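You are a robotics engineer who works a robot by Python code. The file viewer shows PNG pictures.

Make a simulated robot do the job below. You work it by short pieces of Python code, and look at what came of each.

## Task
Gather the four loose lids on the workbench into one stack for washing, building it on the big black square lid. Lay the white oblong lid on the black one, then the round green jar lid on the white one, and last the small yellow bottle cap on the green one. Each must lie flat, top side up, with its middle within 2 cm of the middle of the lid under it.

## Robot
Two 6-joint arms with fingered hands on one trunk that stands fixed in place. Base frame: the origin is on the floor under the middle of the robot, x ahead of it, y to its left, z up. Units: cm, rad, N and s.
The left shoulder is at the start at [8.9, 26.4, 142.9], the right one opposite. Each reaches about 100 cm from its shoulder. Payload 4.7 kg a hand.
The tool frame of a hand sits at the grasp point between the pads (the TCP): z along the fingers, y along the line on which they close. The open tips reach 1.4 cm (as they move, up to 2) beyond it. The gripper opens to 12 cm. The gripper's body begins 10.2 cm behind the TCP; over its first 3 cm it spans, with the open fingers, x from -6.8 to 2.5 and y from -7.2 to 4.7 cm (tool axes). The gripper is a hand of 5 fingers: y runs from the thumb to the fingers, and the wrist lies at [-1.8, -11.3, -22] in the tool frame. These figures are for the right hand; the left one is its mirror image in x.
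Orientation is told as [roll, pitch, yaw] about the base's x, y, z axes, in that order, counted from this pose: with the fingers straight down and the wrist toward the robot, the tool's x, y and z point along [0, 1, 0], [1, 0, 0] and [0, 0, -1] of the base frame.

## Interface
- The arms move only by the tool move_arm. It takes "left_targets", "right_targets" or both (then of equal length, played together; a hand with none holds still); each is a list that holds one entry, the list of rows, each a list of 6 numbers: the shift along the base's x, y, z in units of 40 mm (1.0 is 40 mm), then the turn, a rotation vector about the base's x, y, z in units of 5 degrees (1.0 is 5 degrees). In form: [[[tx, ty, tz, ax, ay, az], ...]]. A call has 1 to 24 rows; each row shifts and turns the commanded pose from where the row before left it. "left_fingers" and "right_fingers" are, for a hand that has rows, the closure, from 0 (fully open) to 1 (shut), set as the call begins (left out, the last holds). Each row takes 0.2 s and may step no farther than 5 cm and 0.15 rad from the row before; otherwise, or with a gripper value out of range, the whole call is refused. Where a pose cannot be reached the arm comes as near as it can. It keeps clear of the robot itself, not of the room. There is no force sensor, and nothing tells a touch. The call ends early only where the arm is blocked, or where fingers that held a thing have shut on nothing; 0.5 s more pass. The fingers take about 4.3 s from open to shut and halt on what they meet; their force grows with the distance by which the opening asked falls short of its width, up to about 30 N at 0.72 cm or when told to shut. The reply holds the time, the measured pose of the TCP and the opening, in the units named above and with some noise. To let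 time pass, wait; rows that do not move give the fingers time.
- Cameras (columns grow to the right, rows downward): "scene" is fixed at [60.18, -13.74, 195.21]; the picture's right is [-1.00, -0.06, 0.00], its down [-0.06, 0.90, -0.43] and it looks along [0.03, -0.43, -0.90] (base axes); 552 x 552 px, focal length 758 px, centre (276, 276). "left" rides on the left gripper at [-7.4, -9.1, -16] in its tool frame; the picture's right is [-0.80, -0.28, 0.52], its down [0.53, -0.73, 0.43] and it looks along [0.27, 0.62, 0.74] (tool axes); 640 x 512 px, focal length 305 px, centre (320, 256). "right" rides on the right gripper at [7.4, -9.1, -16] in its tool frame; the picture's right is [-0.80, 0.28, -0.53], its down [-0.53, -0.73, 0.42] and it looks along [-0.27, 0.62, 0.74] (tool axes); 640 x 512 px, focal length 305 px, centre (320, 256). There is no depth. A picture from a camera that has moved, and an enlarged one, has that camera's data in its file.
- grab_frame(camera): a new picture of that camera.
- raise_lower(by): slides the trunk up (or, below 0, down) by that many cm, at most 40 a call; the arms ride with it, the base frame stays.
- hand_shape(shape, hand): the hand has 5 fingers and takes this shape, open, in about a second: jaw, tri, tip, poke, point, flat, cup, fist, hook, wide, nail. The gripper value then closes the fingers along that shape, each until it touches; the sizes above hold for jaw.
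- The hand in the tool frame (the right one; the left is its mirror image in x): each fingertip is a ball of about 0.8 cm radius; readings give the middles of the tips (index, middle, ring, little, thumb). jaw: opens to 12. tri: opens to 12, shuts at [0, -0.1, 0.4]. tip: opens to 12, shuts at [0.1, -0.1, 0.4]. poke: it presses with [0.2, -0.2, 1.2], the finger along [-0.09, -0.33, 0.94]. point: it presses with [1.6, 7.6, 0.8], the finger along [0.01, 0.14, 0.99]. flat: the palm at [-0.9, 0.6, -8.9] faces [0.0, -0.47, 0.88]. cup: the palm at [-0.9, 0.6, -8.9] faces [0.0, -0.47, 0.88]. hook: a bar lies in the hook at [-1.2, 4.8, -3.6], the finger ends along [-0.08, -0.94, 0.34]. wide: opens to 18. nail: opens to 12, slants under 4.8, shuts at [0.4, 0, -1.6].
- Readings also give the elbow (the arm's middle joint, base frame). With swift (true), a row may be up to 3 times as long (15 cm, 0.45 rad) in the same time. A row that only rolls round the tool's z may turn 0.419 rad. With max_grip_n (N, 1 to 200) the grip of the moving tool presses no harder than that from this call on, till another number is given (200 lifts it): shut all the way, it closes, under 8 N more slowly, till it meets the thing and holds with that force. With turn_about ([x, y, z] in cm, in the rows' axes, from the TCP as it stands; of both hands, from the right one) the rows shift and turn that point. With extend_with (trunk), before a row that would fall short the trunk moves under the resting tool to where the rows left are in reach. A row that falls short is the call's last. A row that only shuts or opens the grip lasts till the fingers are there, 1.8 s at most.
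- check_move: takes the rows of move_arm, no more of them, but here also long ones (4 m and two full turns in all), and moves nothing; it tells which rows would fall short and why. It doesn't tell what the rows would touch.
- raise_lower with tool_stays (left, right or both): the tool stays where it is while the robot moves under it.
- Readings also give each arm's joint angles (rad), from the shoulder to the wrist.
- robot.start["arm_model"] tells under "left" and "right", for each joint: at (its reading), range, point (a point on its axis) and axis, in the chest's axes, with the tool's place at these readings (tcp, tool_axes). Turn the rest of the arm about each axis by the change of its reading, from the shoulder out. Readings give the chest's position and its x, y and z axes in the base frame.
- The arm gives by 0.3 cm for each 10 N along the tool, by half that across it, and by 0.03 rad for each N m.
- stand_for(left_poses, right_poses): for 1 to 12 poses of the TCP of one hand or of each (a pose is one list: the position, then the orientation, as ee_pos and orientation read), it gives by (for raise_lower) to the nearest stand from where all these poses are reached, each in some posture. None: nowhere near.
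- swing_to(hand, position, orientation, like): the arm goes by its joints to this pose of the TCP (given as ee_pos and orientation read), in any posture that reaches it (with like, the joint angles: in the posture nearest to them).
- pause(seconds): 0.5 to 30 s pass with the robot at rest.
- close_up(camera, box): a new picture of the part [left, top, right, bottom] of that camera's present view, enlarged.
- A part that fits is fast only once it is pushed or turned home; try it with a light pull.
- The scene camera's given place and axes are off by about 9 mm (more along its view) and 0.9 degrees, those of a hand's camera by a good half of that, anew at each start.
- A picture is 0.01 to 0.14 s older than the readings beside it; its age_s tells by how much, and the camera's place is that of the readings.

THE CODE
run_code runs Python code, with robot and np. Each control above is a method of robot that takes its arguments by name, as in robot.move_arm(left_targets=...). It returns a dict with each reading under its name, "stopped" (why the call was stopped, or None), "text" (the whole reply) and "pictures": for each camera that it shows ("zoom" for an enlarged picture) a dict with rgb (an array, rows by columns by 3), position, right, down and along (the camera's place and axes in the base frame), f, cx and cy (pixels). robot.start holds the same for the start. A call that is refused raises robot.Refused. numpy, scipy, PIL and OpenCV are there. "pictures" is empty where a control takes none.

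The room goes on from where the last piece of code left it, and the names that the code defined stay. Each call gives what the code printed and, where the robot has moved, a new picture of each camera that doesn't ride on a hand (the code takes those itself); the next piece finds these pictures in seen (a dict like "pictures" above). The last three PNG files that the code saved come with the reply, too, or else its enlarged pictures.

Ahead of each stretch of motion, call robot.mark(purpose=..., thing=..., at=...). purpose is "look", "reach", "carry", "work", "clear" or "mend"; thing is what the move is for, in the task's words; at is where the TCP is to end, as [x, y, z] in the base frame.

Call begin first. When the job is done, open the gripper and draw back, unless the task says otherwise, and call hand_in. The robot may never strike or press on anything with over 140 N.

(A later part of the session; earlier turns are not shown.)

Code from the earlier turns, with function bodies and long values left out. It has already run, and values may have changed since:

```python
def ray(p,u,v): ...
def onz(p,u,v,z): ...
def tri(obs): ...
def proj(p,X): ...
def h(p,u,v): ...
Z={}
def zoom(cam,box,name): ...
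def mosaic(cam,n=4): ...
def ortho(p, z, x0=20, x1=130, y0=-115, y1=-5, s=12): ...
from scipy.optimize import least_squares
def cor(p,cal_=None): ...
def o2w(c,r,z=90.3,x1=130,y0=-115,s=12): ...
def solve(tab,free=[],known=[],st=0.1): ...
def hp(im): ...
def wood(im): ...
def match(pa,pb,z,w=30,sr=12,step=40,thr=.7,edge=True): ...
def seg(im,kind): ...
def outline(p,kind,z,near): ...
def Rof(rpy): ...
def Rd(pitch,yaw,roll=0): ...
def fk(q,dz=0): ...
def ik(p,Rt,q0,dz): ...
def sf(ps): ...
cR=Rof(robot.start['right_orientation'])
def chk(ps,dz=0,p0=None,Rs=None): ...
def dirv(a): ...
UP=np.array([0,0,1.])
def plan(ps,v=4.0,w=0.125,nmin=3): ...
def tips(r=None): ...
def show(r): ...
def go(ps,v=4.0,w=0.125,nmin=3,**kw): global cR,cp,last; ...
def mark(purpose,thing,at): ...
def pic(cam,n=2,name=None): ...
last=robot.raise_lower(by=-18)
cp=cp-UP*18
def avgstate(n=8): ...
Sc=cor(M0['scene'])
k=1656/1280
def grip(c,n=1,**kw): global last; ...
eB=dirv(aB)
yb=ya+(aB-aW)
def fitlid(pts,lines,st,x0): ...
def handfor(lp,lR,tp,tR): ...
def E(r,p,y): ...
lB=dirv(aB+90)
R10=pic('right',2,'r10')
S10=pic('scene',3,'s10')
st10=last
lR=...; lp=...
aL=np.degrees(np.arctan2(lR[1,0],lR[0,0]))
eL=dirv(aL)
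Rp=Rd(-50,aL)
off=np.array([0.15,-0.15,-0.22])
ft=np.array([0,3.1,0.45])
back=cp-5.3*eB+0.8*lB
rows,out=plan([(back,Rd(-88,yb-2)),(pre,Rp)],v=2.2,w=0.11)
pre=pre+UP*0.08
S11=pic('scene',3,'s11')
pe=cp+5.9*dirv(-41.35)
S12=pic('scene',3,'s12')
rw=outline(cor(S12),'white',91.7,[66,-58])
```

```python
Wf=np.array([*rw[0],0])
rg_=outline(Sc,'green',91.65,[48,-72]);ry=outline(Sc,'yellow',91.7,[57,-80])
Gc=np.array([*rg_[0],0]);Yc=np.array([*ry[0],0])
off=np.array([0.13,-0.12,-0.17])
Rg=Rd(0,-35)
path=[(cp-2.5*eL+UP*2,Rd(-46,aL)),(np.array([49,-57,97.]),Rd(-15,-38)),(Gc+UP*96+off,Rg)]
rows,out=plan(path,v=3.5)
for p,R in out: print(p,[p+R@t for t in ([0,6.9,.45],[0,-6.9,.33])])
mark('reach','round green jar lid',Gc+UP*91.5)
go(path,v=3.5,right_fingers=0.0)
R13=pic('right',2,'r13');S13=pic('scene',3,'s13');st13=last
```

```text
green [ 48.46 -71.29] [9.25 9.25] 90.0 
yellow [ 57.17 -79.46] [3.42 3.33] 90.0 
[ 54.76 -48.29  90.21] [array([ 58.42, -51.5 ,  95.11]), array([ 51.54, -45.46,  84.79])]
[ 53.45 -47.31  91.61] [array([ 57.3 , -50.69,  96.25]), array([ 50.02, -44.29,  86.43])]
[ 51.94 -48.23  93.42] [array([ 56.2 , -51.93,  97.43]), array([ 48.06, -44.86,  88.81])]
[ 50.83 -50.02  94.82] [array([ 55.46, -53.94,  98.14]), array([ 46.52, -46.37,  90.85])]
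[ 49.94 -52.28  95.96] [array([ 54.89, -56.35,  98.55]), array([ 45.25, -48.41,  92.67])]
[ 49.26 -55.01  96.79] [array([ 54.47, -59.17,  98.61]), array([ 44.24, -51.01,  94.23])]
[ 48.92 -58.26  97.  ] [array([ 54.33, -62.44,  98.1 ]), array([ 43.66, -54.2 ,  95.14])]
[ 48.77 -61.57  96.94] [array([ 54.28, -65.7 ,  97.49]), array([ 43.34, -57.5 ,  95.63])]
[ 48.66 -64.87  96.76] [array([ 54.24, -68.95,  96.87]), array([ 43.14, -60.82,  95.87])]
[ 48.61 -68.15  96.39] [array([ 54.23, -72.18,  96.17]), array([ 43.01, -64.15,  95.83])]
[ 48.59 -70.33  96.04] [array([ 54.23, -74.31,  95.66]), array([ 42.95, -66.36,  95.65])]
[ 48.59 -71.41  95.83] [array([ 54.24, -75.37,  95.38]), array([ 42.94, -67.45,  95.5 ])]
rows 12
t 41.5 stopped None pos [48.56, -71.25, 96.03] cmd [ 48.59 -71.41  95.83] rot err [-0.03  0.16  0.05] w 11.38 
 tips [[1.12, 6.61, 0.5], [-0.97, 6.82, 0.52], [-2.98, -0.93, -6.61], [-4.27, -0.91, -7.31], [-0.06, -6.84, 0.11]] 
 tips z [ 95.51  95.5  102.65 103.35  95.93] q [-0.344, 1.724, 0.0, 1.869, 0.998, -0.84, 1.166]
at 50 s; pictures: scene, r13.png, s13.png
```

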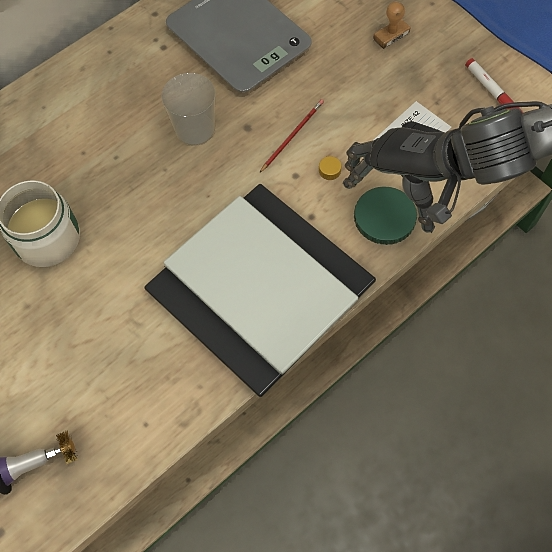

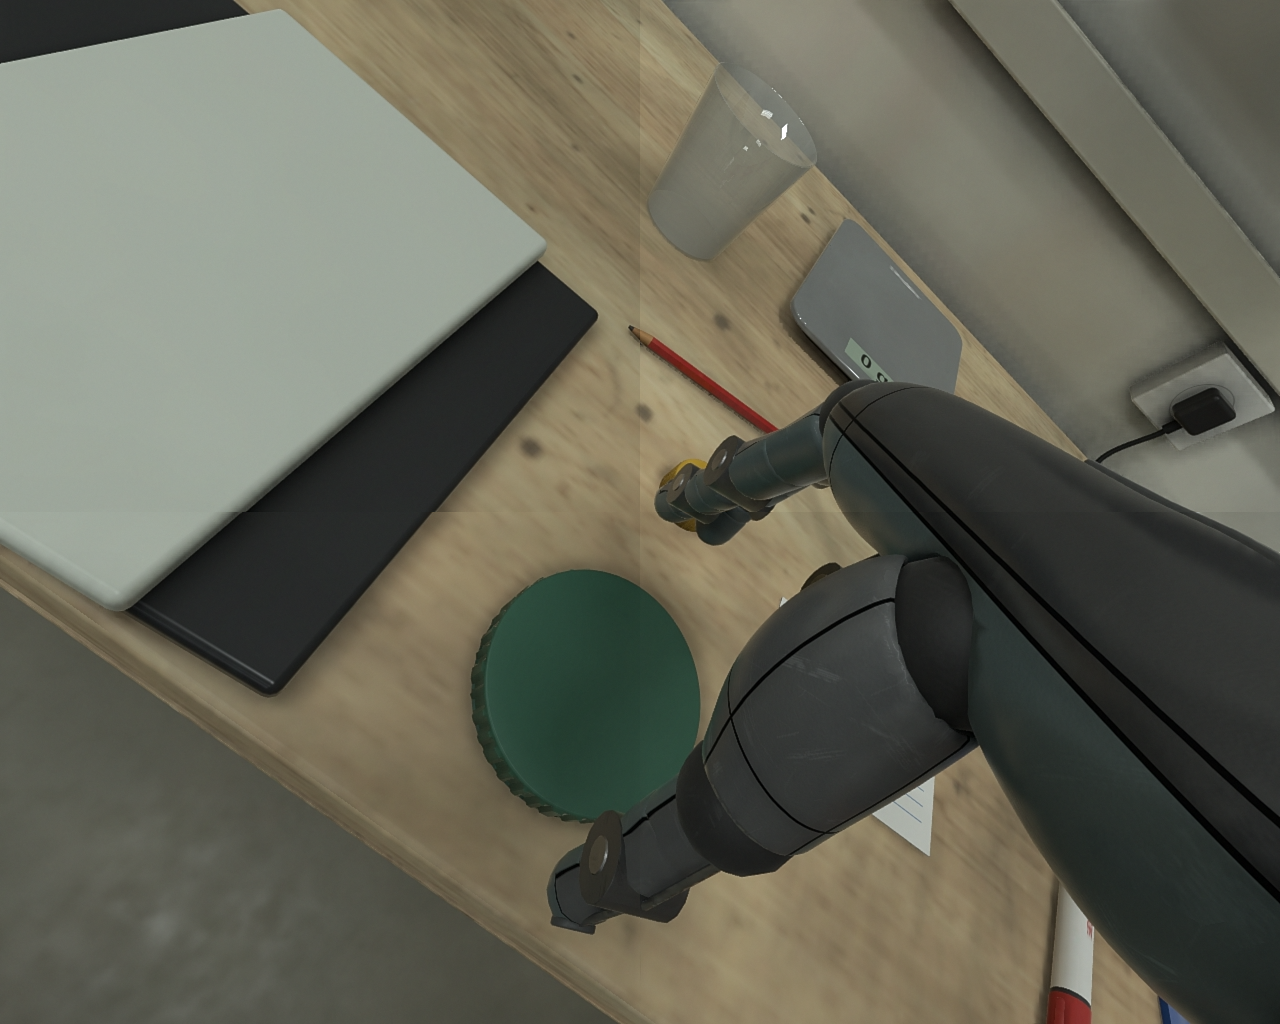

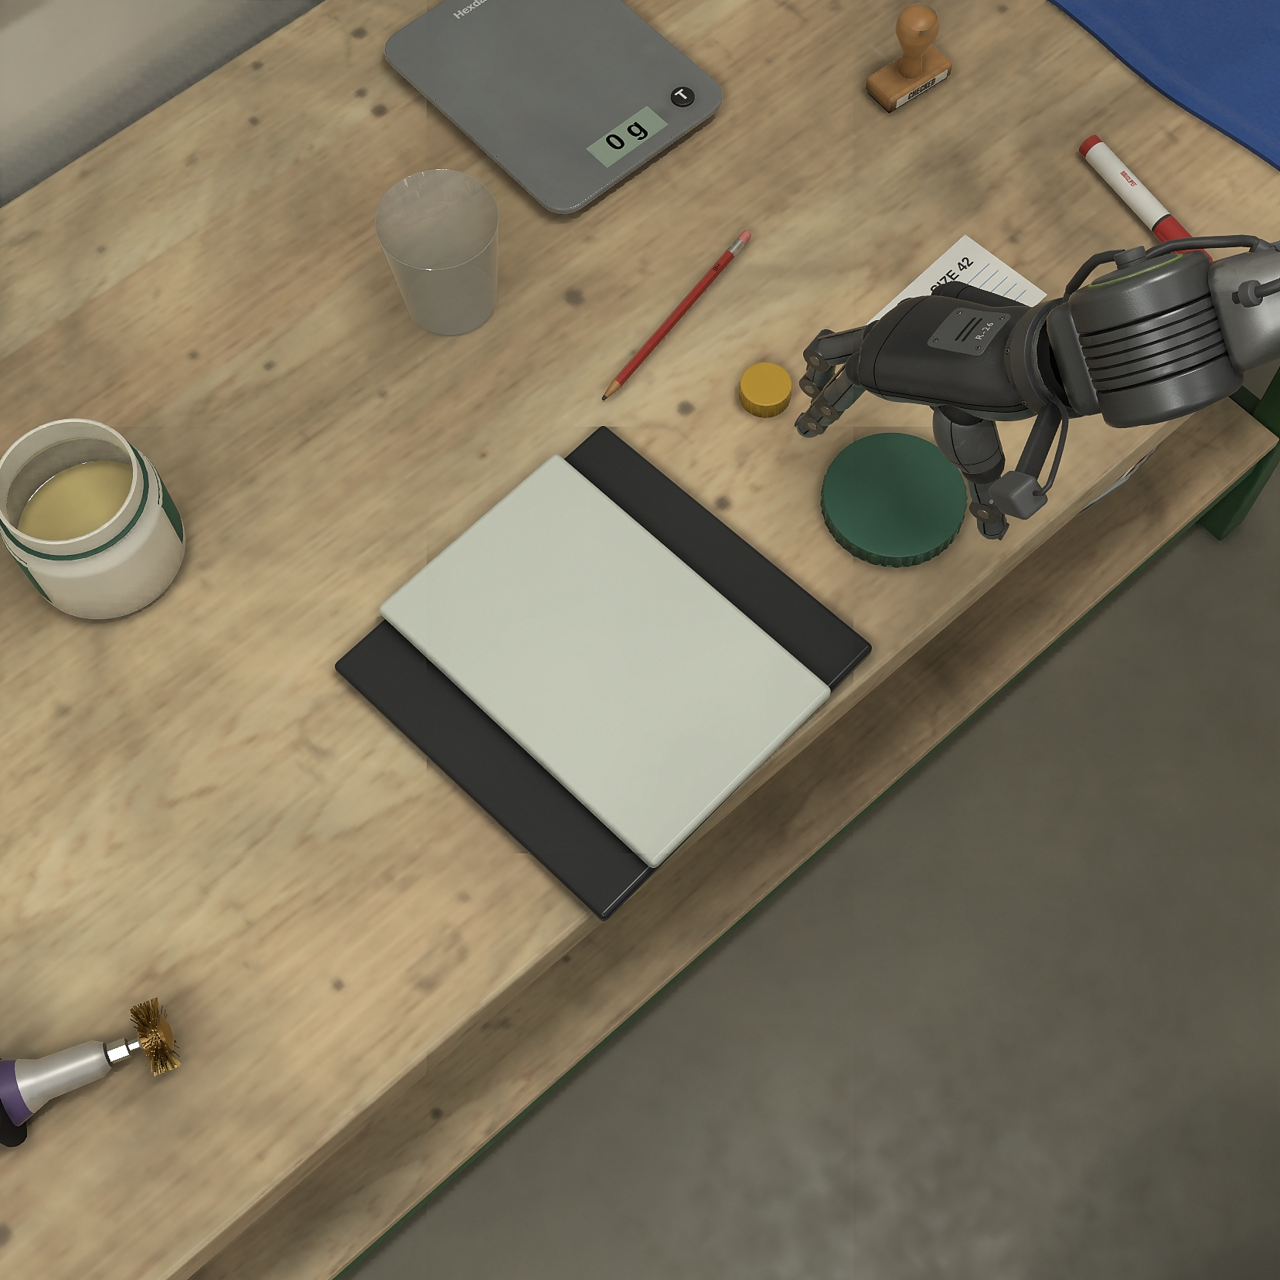

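```python
Rc13=cor(R13)
def circ(Q):
    f=least_squares(lambda x:np.linalg.norm(Q[:,:2]-x[:2],axis=1)-x[2],np.r_[Q[:,:2].mean(0),3]);return f.x
for z in [91.3,91.7]:
    print(z,circ(np.array([onz(Rc13,u,v,z) for u,v in [(585,570),(650,596),(700,705),(486,680),(510,605),(520,775),(570,815)]])))
print(tri([(Rc13,531,447),(cor(S13),722*k,503*k)]),tri([(Rc13,644,412),(cor(S13),685*k,408*k)]),tri([(Rc13,722,321),(cor(S13),574*k,296*k)]),tri([(Rc13,929,856),(cor(S12),1047*k,294*k)]))
print([proj(cor(S13),t)/k for t in tips(st13)[[0,1,4]]])
```

```text
91.3 [ 48.42 -71.95   4.66]
91.7 [ 48.37 -71.71   4.57]
(array([ 59.81, -71.52,  89.61]), [0.19, 0.19]) (array([ 62.57, -78.72,  89.79]), [0.16, 0.16]) (array([ 70.85, -87.54,  89.92]), [0.11, 0.11]) (array([ 37.62, -88.64,  90.44]), [0.07, 0.07])
[array([805.96, 423.68]), array([822.14, 400.24]), array([991.83, 519.49])]
at 50 s; pictures: none, as the robot has not moved
```

```python
Gc=np.array([48.42,-71.52,0]);off=np.array([0.06,-0.14,-0.2]);Rg=Rd(-1.5,-35)
mark('reach','round green jar lid',Gc+UP*91.4)
go([(Gc+UP*91.42+off,Rg)],v=1.6)
grip(1.0,max_grip_n=12)
R14=pic('right',2,'r14');S14=pic('scene',3,'s14');st14=last
```

```text
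rows 5
t 52.4 stopped None pos [48.27, -71.5, 91.31] cmd [ 48.48 -71.66  91.22] rot err [-0.12  0.23 -0.13] w 11.38 
 tips [[1.12, 6.61, 0.5], [-0.97, 6.82, 0.52], [-2.98, -0.93, -6.61], [-4.27, -0.91, -7.31], [-0.06, -6.84, 0.11]] 
 tips z [90.96 90.96 97.91 98.61 91.04] q [-0.274, 1.525, 0.0, 1.861, 0.852, -0.934, 1.096]
t 55.0 stopped None pos [48.31, -71.5, 91.34] cmd [ 48.48 -71.66  91.22] rot err [-0.05  0.33 -0.13] w 9.6 
 tips [[1.03, 5.63, 0.71], [-1.09, 5.4, 0.5], [-2.89, -0.81, -7.29], [-4.28, -0.81, -7.95], [-0.04, -5.3, 0.45]] 
 tips z [90.75 90.96 98.62 99.29 90.77] q [-0.272, 1.525, 0.0, 1.859, 0.855, -0.935, 1.093]
at 55 s; pictures: scene, r14.png, s14.png
```

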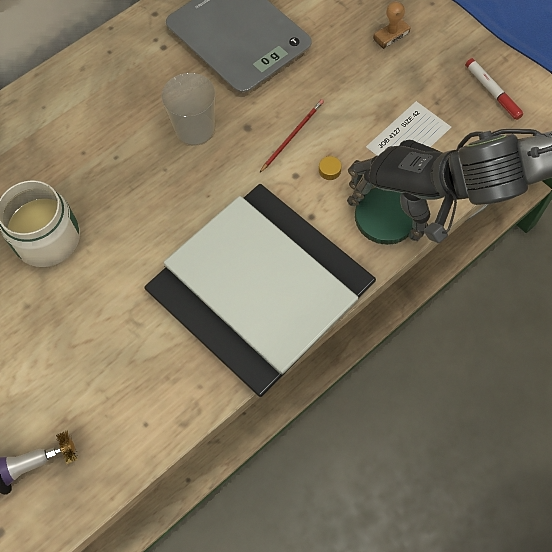

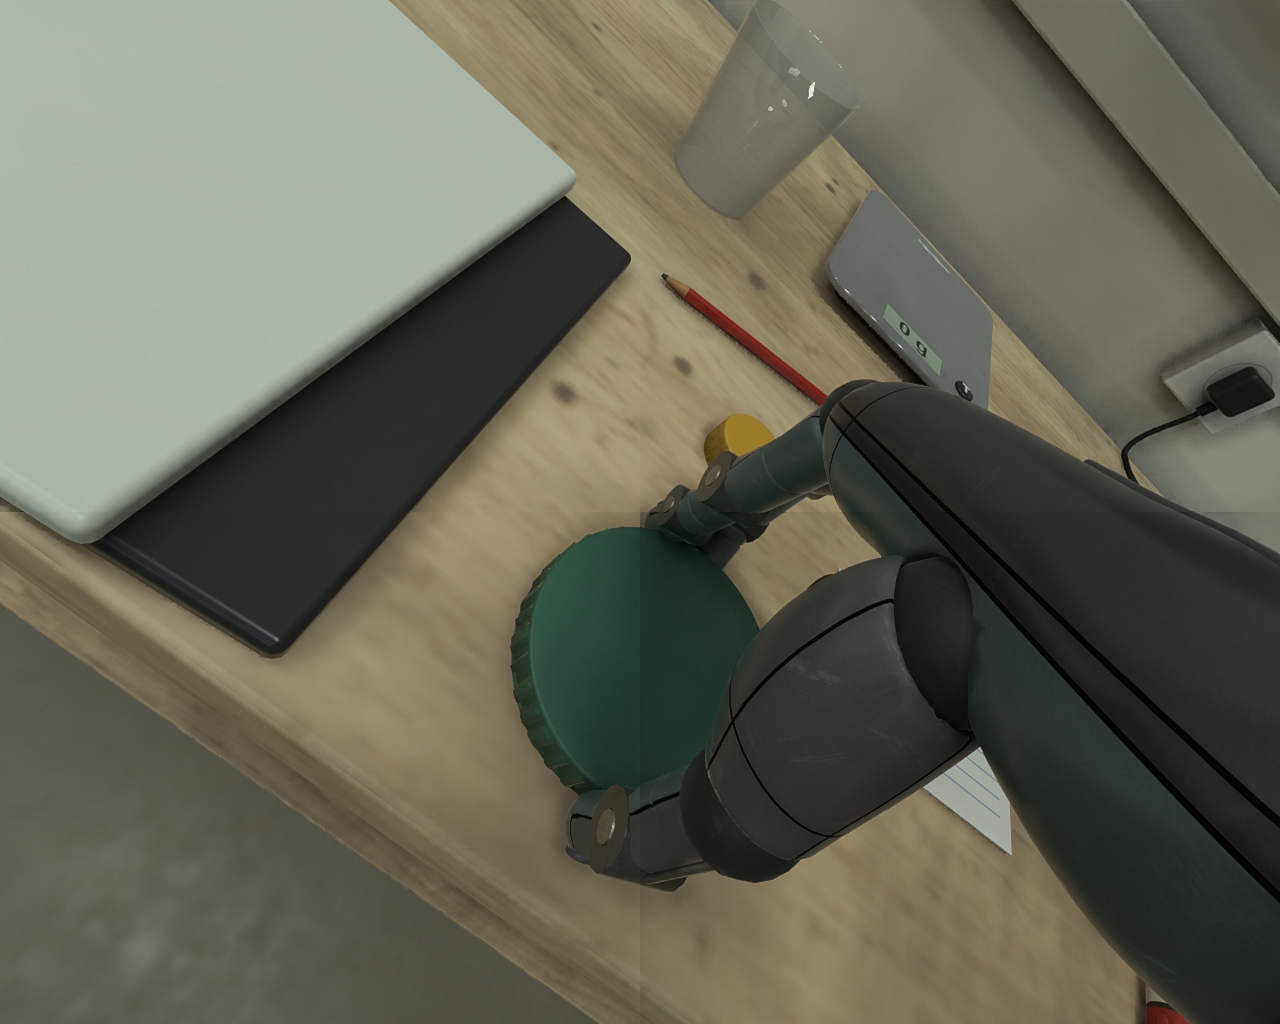

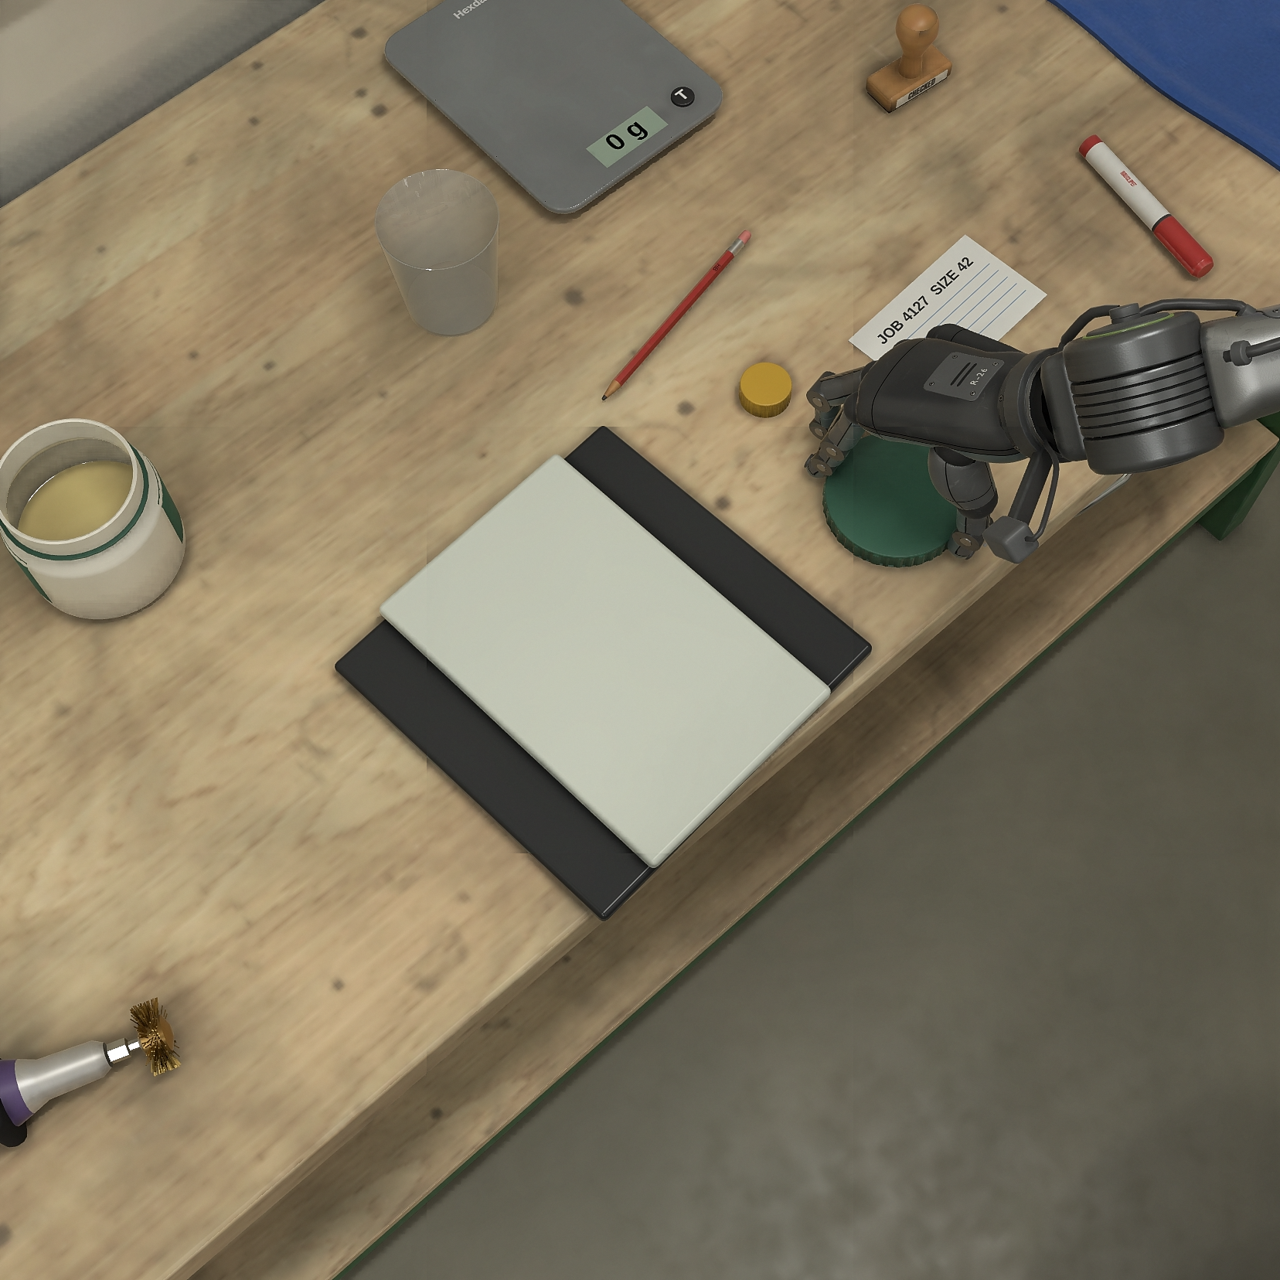

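```python
p0=cp.copy();pl=p0+(Wf-[48.35,-71.27,0])+UP*2.25
mark('carry','round green jar lid',pl)
go([(p0+UP*3.2+(pl-p0)*0.02,cR),((p0+pl)/2+UP*4.6,cR),(pl+UP*1.2,cR)],v=2.6)
R15=pic('right',2,'r15');S15=pic('scene',3,'s15');st15=last
```

```text
rows 12
t 57.9 stopped None pos [66.9, -59.48, 94.96] cmd [ 67.18 -59.6   94.67] rot err [-0.05  0.33 -0.13] w 9.69 
 tips [[1.02, 5.8, 0.75], [-1.06, 5.49, 0.4], [-3.05, -0.53, -7.73], [-4.4, -0.71, -8.42], [0.02, -5.12, 0.45]] 
 tips z [ 94.33  94.69 102.69 103.38  94.4 ] q [0.468, 0.904, 0.0, 1.689, 0.49, -1.607, 0.726]
at 58 s; pictures: scene, r15.png, s15.png
```

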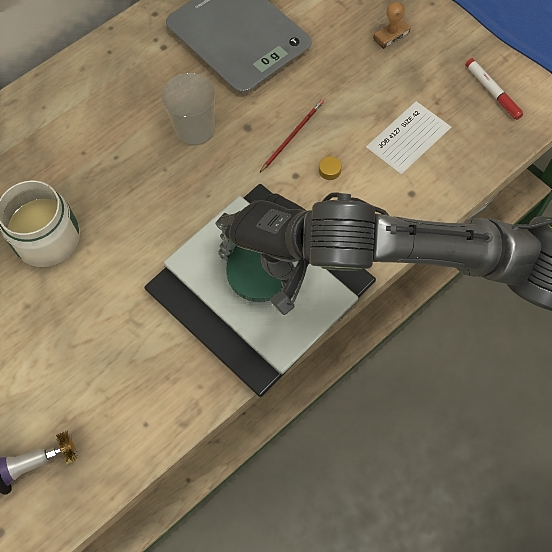

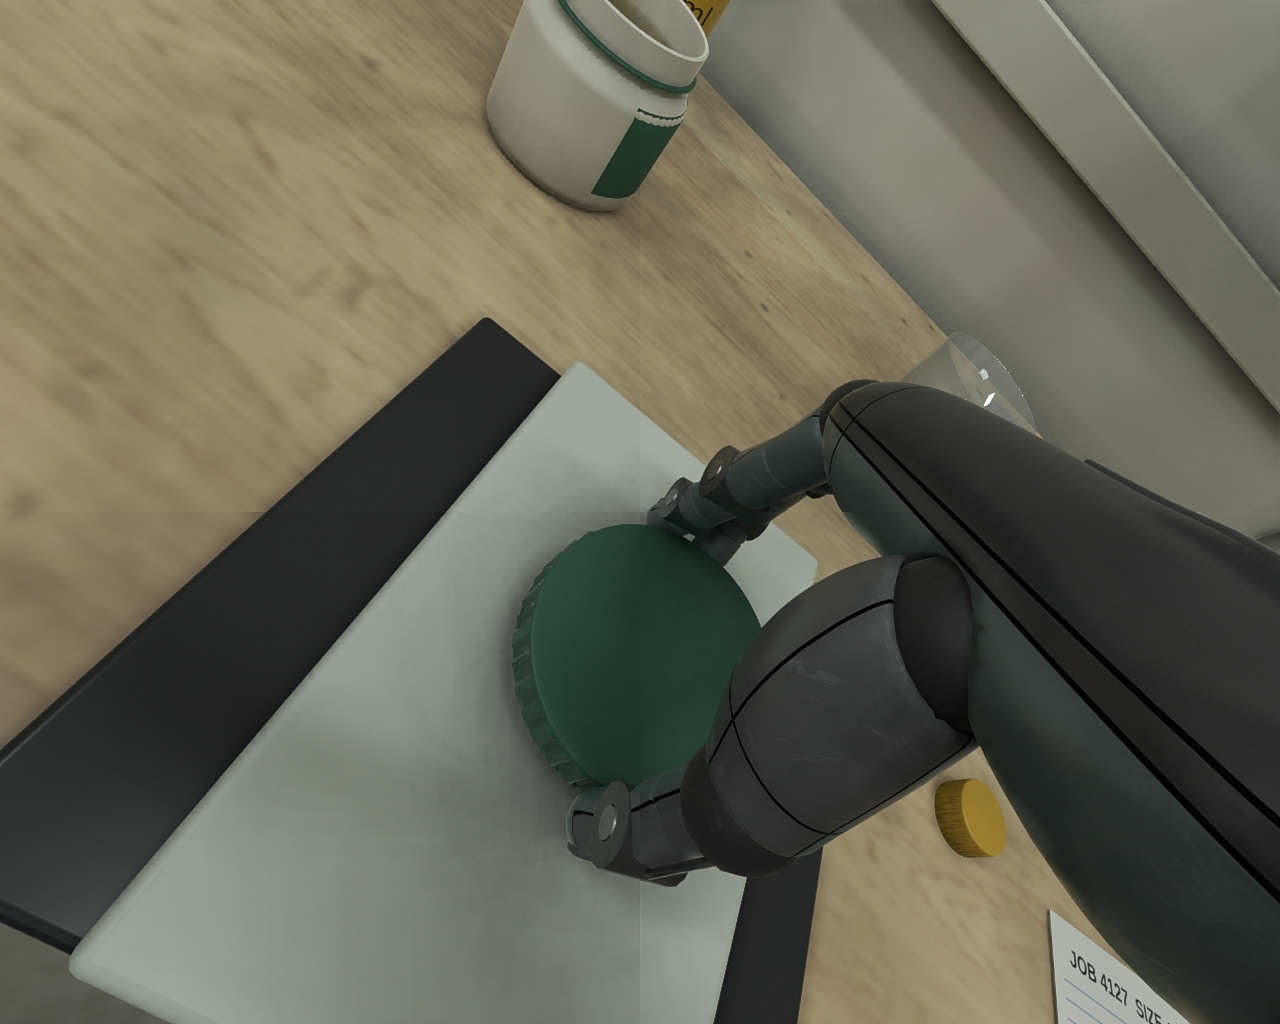

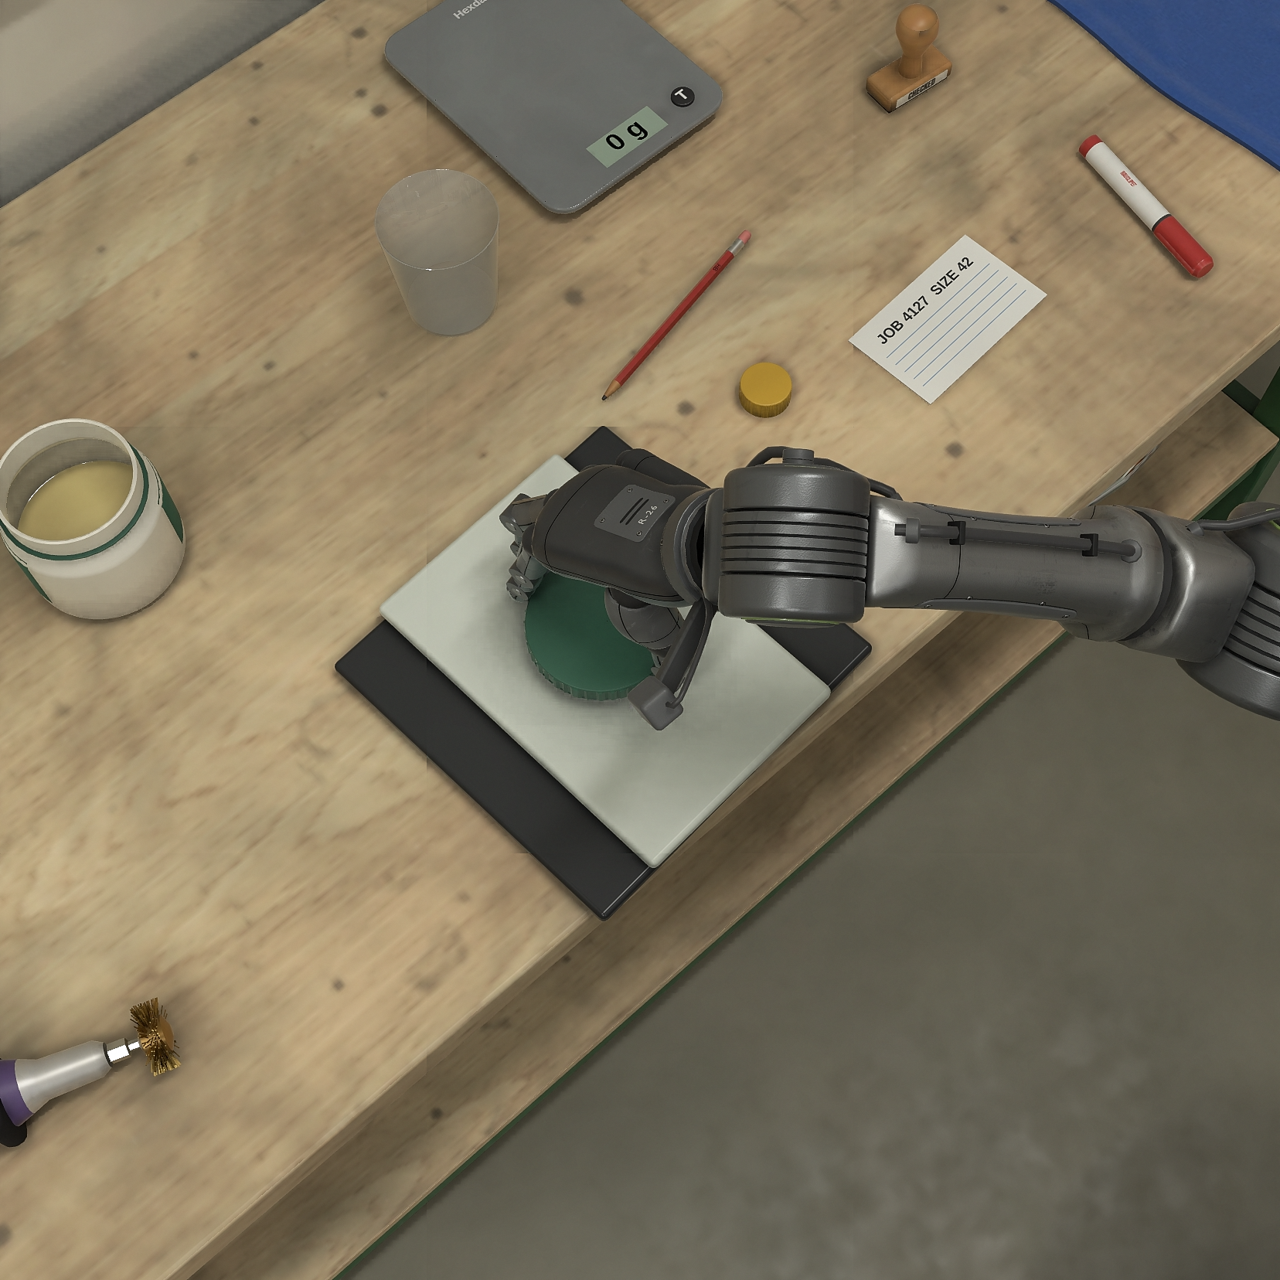

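```python
Y3,e_=tri([(cor(R15),984,816),(cor(S15),766*k,383.5*k)]);print('yellow',Y3,e_)
print('green in hand',circ(np.array([onz(cor(S15),u*k,v*k,95.25) for u,v in [(527,622),(534,655),(560,682),(600,692),(640,680),(535,590)]])))
go([(cp-UP*1.24,cR)],v=0.7)
grip(0.06)
R16=pic('right',2,'r16')
```

```text
yellow [ 57.17 -79.85  91.23] [0.03, 0.03]
green in hand [ 67.02 -59.46   4.62]
rows 4
t 58.9 stopped None pos [66.97, -59.56, 93.75] cmd [ 67.18 -59.6   93.43] rot err [-0.12  0.23 -0.13] w 9.71 
 tips [[1.02, 5.8, 0.75], [-1.06, 5.49, 0.4], [-3.05, -0.53, -7.73], [-4.4, -0.71, -8.42], [0.02, -5.12, 0.45]] 
 tips z [ 93.14  93.49 101.48 102.17  93.18] q [0.456, 0.892, 0.0, 1.679, 0.475, -1.585, 0.721]
t 60.5 stopped None pos [66.98, -59.58, 93.74] cmd [ 67.18 -59.6   93.43] rot err [-0.12  0.23 -0.13] w 11.44 
 tips [[1.0, 6.44, 0.5], [-1.14, 6.52, 0.52], [-2.96, -1.01, -6.81], [-4.3, -0.9, -7.42], [-0.02, -6.71, 0.32]] 
 tips z [ 93.39  93.38 100.54 101.15  93.26] q [0.454, 0.89, 0.0, 1.679, 0.475, -1.583, 0.721]
at 60 s; pictures: scene, r16.png
```

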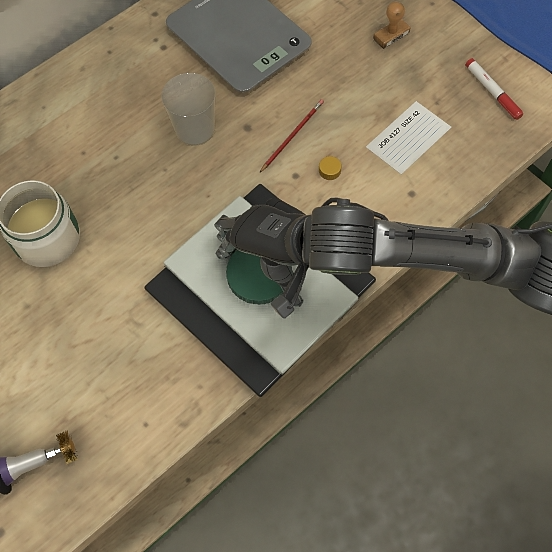

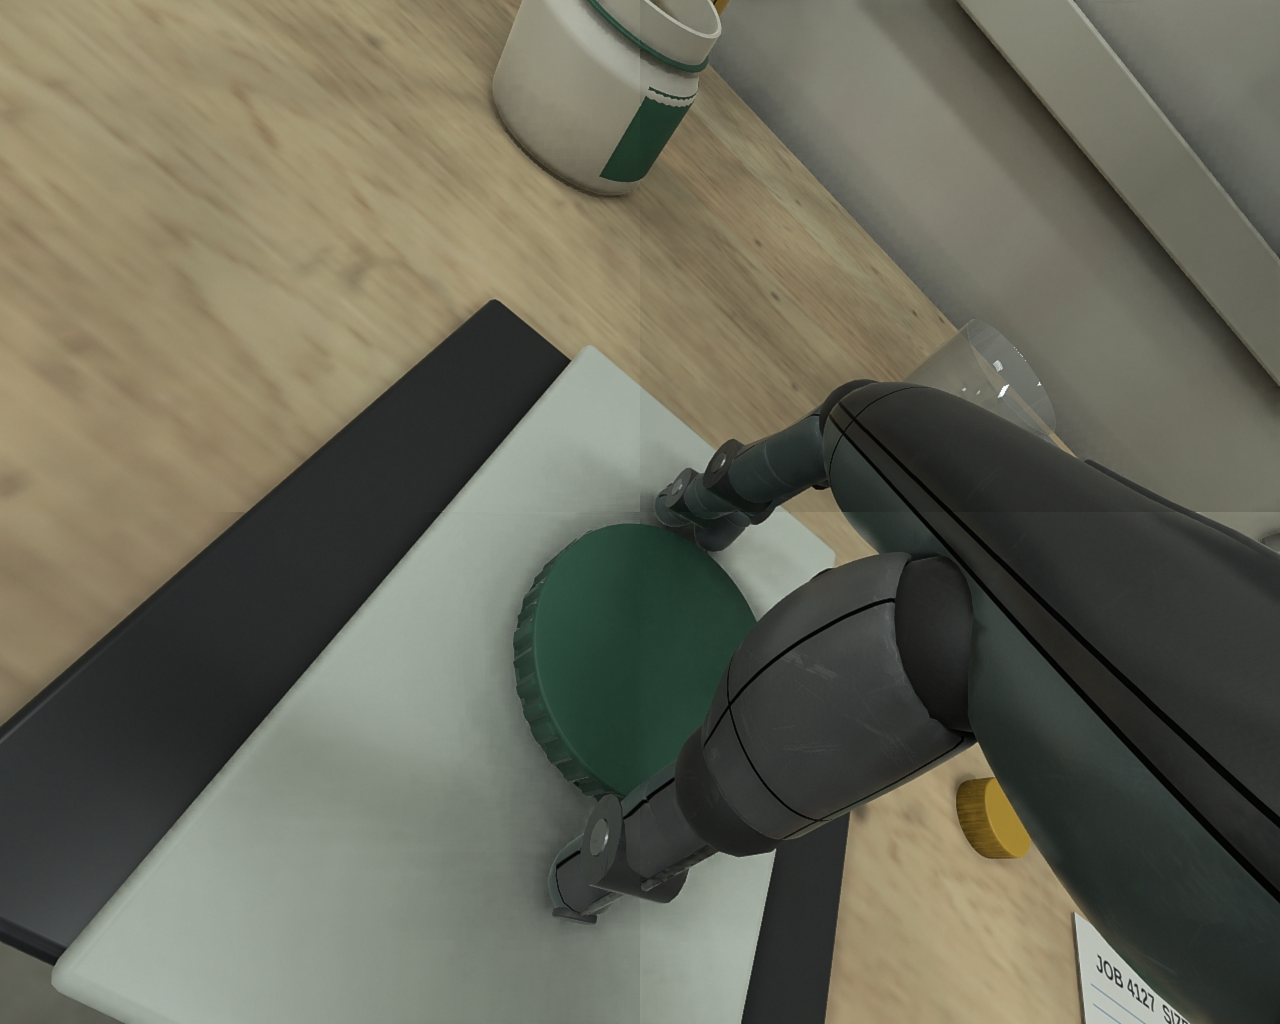

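```python
mark('clear','round green jar lid',cp+UP*3.2)
go([(cp+UP*3.2,cR)],v=3.5,nmin=2)
Yc=np.array([57.17,-79.8,0]);off=np.array([0.17,-0.12,-0.2]);Ry_=Rd(-1,-35)
mark('reach','small yellow bottle cap',Yc+UP*91.3)
go([(np.array([60.5,-73,96.6]),Ry_),(Yc+UP*94.3+off,Ry_)],v=3.2,right_fingers=0.52)
R17=pic('right',2,'r17');S17=pic('scene',3,'s17');st17=last
```

```text
rows 3
t 61.5 stopped None pos [66.94, -59.52, 96.78] cmd [ 67.18 -59.6   96.63] rot err [-0.05  0.33 -0.13] w 11.38 
 tips [[1.19, 6.41, 0.48], [-1.14, 6.52, 0.52], [-2.88, -0.94, -6.61], [-4.27, -0.93, -7.47], [0.04, -6.58, 0.23]] 
 tips z [ 96.44  96.41 103.38 104.24  96.41] q [0.49, 0.927, 0.0, 1.698, 0.513, -1.634, 0.73]
rows 10
t 64.1 stopped None pos [57.16, -79.9, 94.47] cmd [ 57.34 -79.92  94.1 ] rot err [-0.19  0.03  0.16] w 5.77 
 tips [[1.04, 3.67, 0.56], [-1.06, 3.67, 0.52], [-2.88, -0.94, -6.61], [-4.27, -0.93, -7.47], [0.04, -3.82, 0.44]] 
 tips z [ 93.98  94.02 101.07 101.93  93.96] q [0.159, 1.316, 0.0, 1.417, 0.953, -1.103, 0.571]
at 64 s; pictures: scene, r17.png, s17.png
```

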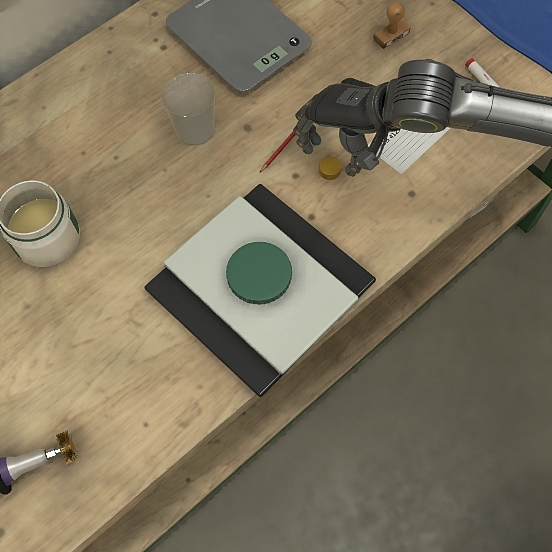

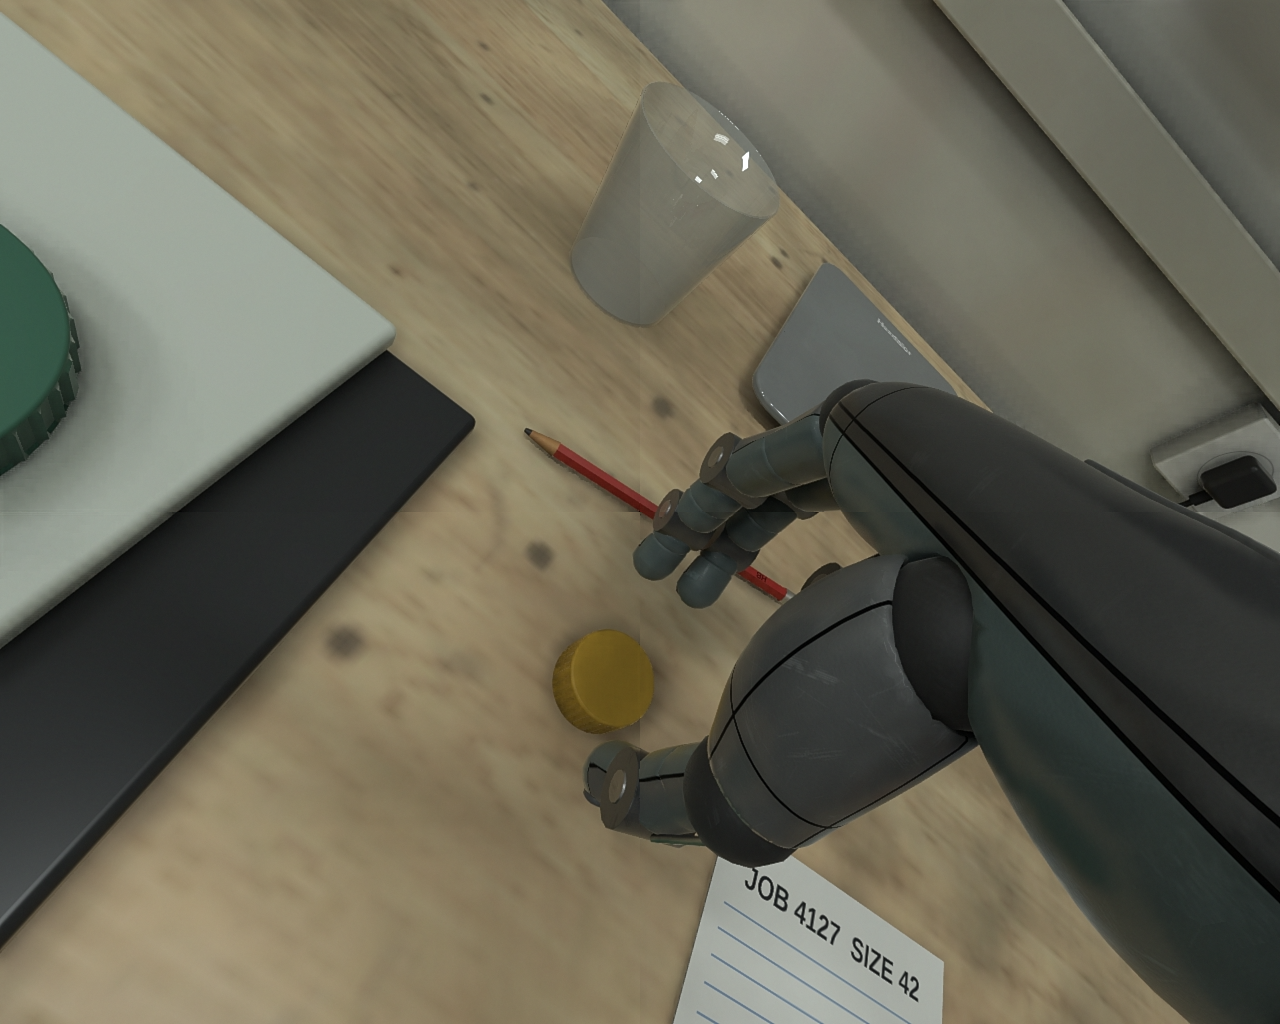

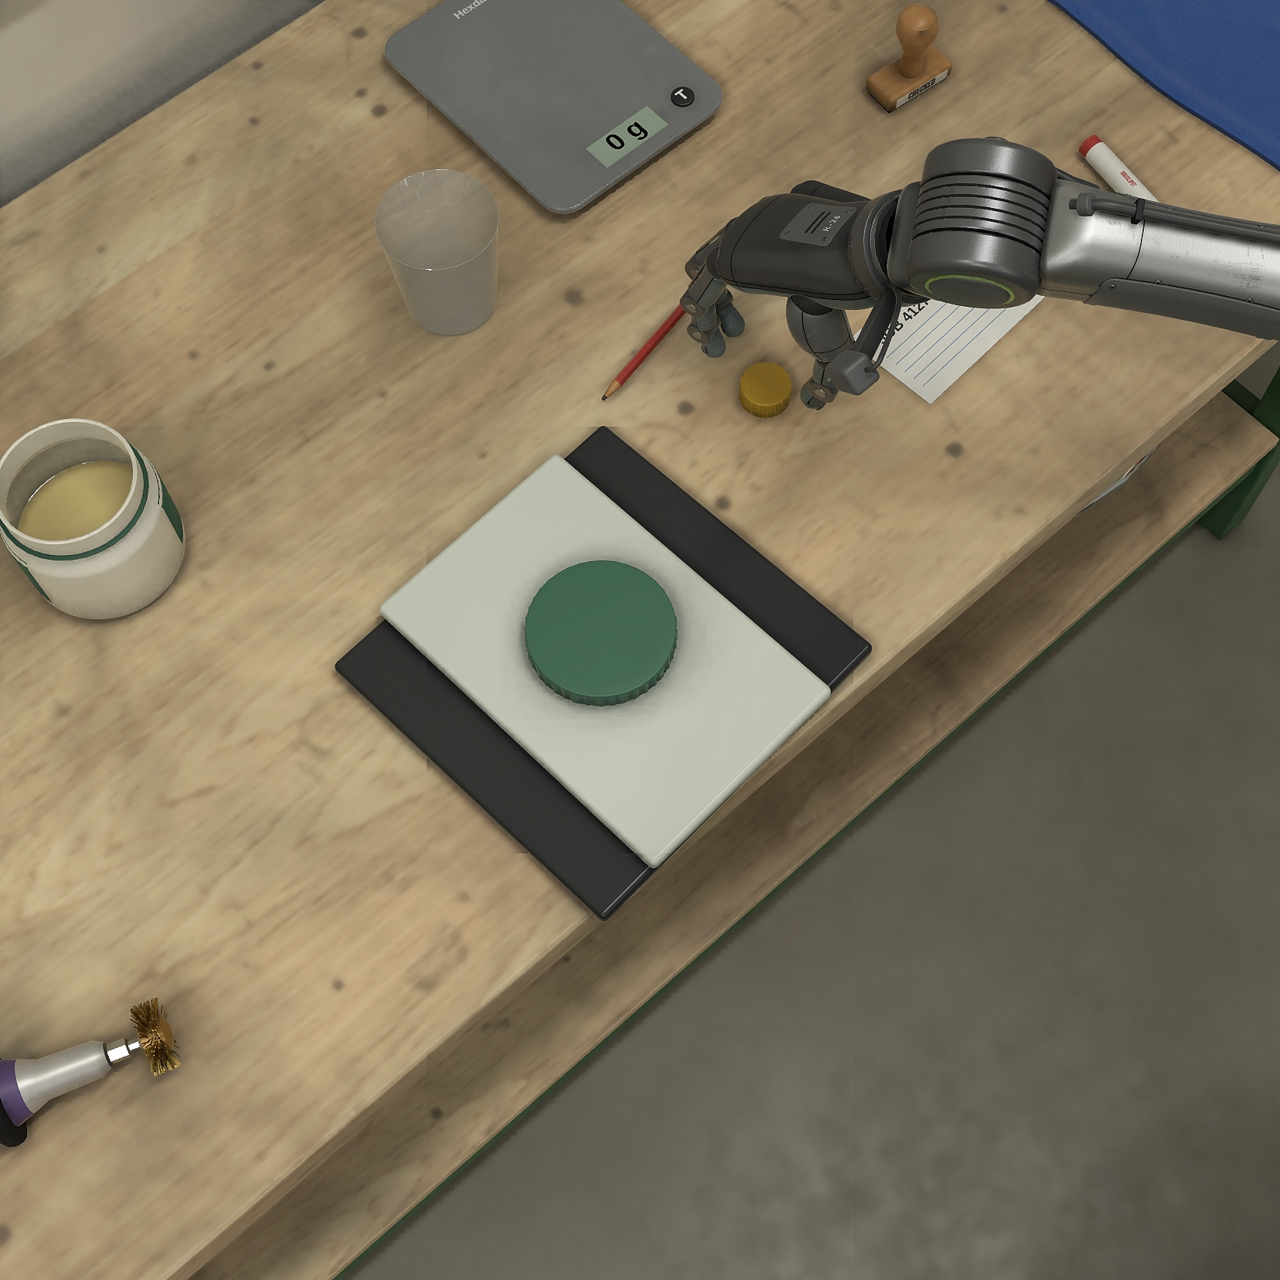

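```python
print(tri([(cor(R17),613,678),(cor(S17),766*k,383.5*k),(cor(R15),984,816)]),onz(cor(R17),613,678,91.4))
print(tri([(cor(R17),344,643),(cor(S17),722*k,503*k)]),tri([(cor(R17),540,555),(cor(S17),685*k,408*k)]))
print([proj(cor(S17),t)/k for t in tips(st17)[[0,1,4]]],[proj(cor(R17),t) for t in tips(st17)[[0,1,4]]])
rg2=outline(cor(S17),'green',93.85,[67,-59])
# heights from the side bands in the enlarged scene picture
zg=cor(dict(Z['zg'],cam='scene'))
for nm,top,bot in [('yellow',(115,160),(116,185)),('green',(372,460),(371,482))]:
    B=onz(zg,*bot,89.9);o,dd=ray(zg,*top);print(nm,(o+dd*(B[1]-o[1])/dd[1])[2]-89.9)
```

```text
(array([ 57.18, -79.97,  91.19]), [0.12, 0.1, 0.02]) [ 57.21 -79.96  91.4 ]
(array([ 59.88, -71.52,  89.34]), [0.1, 0.1]) (array([ 62.64, -78.73,  89.74]), [0.14, 0.14])
[array([714.33, 342.58]), array([733.02, 321.45]), array([813.68, 390.13])] [array([654.36, 558.63]), array([699.89, 587.07]), array([615.6 , 776.85])]
green [ 67.08 -59.5 ] [9.67 9.33] 90.0 
yellow 1.6053041881890522
green 1.5814257285062894
at 64 s; pictures: none, as the robot has not moved
```

```python
go([(np.array([57.33,-79.92,91.0]),cR)],v=1.2)
grip(1.0,max_grip_n=8)
R18=pic('right',2,'r18');st18=last
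zoom('scene',[280,110,390,220],'zy')
```

```text
rows 5
t 65.6 stopped None pos [57.06, -79.91, 91.49] cmd [ 57.33 -79.92  91.  ] rot err [-0.25  0.14  0.22] w 5.77 
 tips [[1.04, 3.67, 0.56], [-1.06, 3.67, 0.52], [-2.88, -0.94, -6.61], [-4.27, -0.93, -7.47], [0.04, -3.82, 0.44]] 
 tips z [90.99 91.04 98.1  98.96 90.98] q [0.154, 1.265, 0.0, 1.395, 0.909, -1.08, 0.553]
t 68.0 stopped None pos [57.04, -79.87, 91.49] cmd [ 57.33 -79.92  91.  ] rot err [-0.19  0.23  0.22] w 2.5 
 tips [[1.04, 1.51, 0.4], [-1.04, 1.72, 0.41], [-2.9, -0.93, -7.23], [-4.33, -0.88, -7.97], [-0.08, -3.0, 0.43]] 
 tips z [91.11 91.11 98.72 99.47 91.01] q [0.154, 1.264, 0.0, 1.393, 0.911, -1.082, 0.552]
zy (552, 552, 3) 3805.3 -20.1 833.0
at 68 s; pictures: scene, r18.png, zy.png
```

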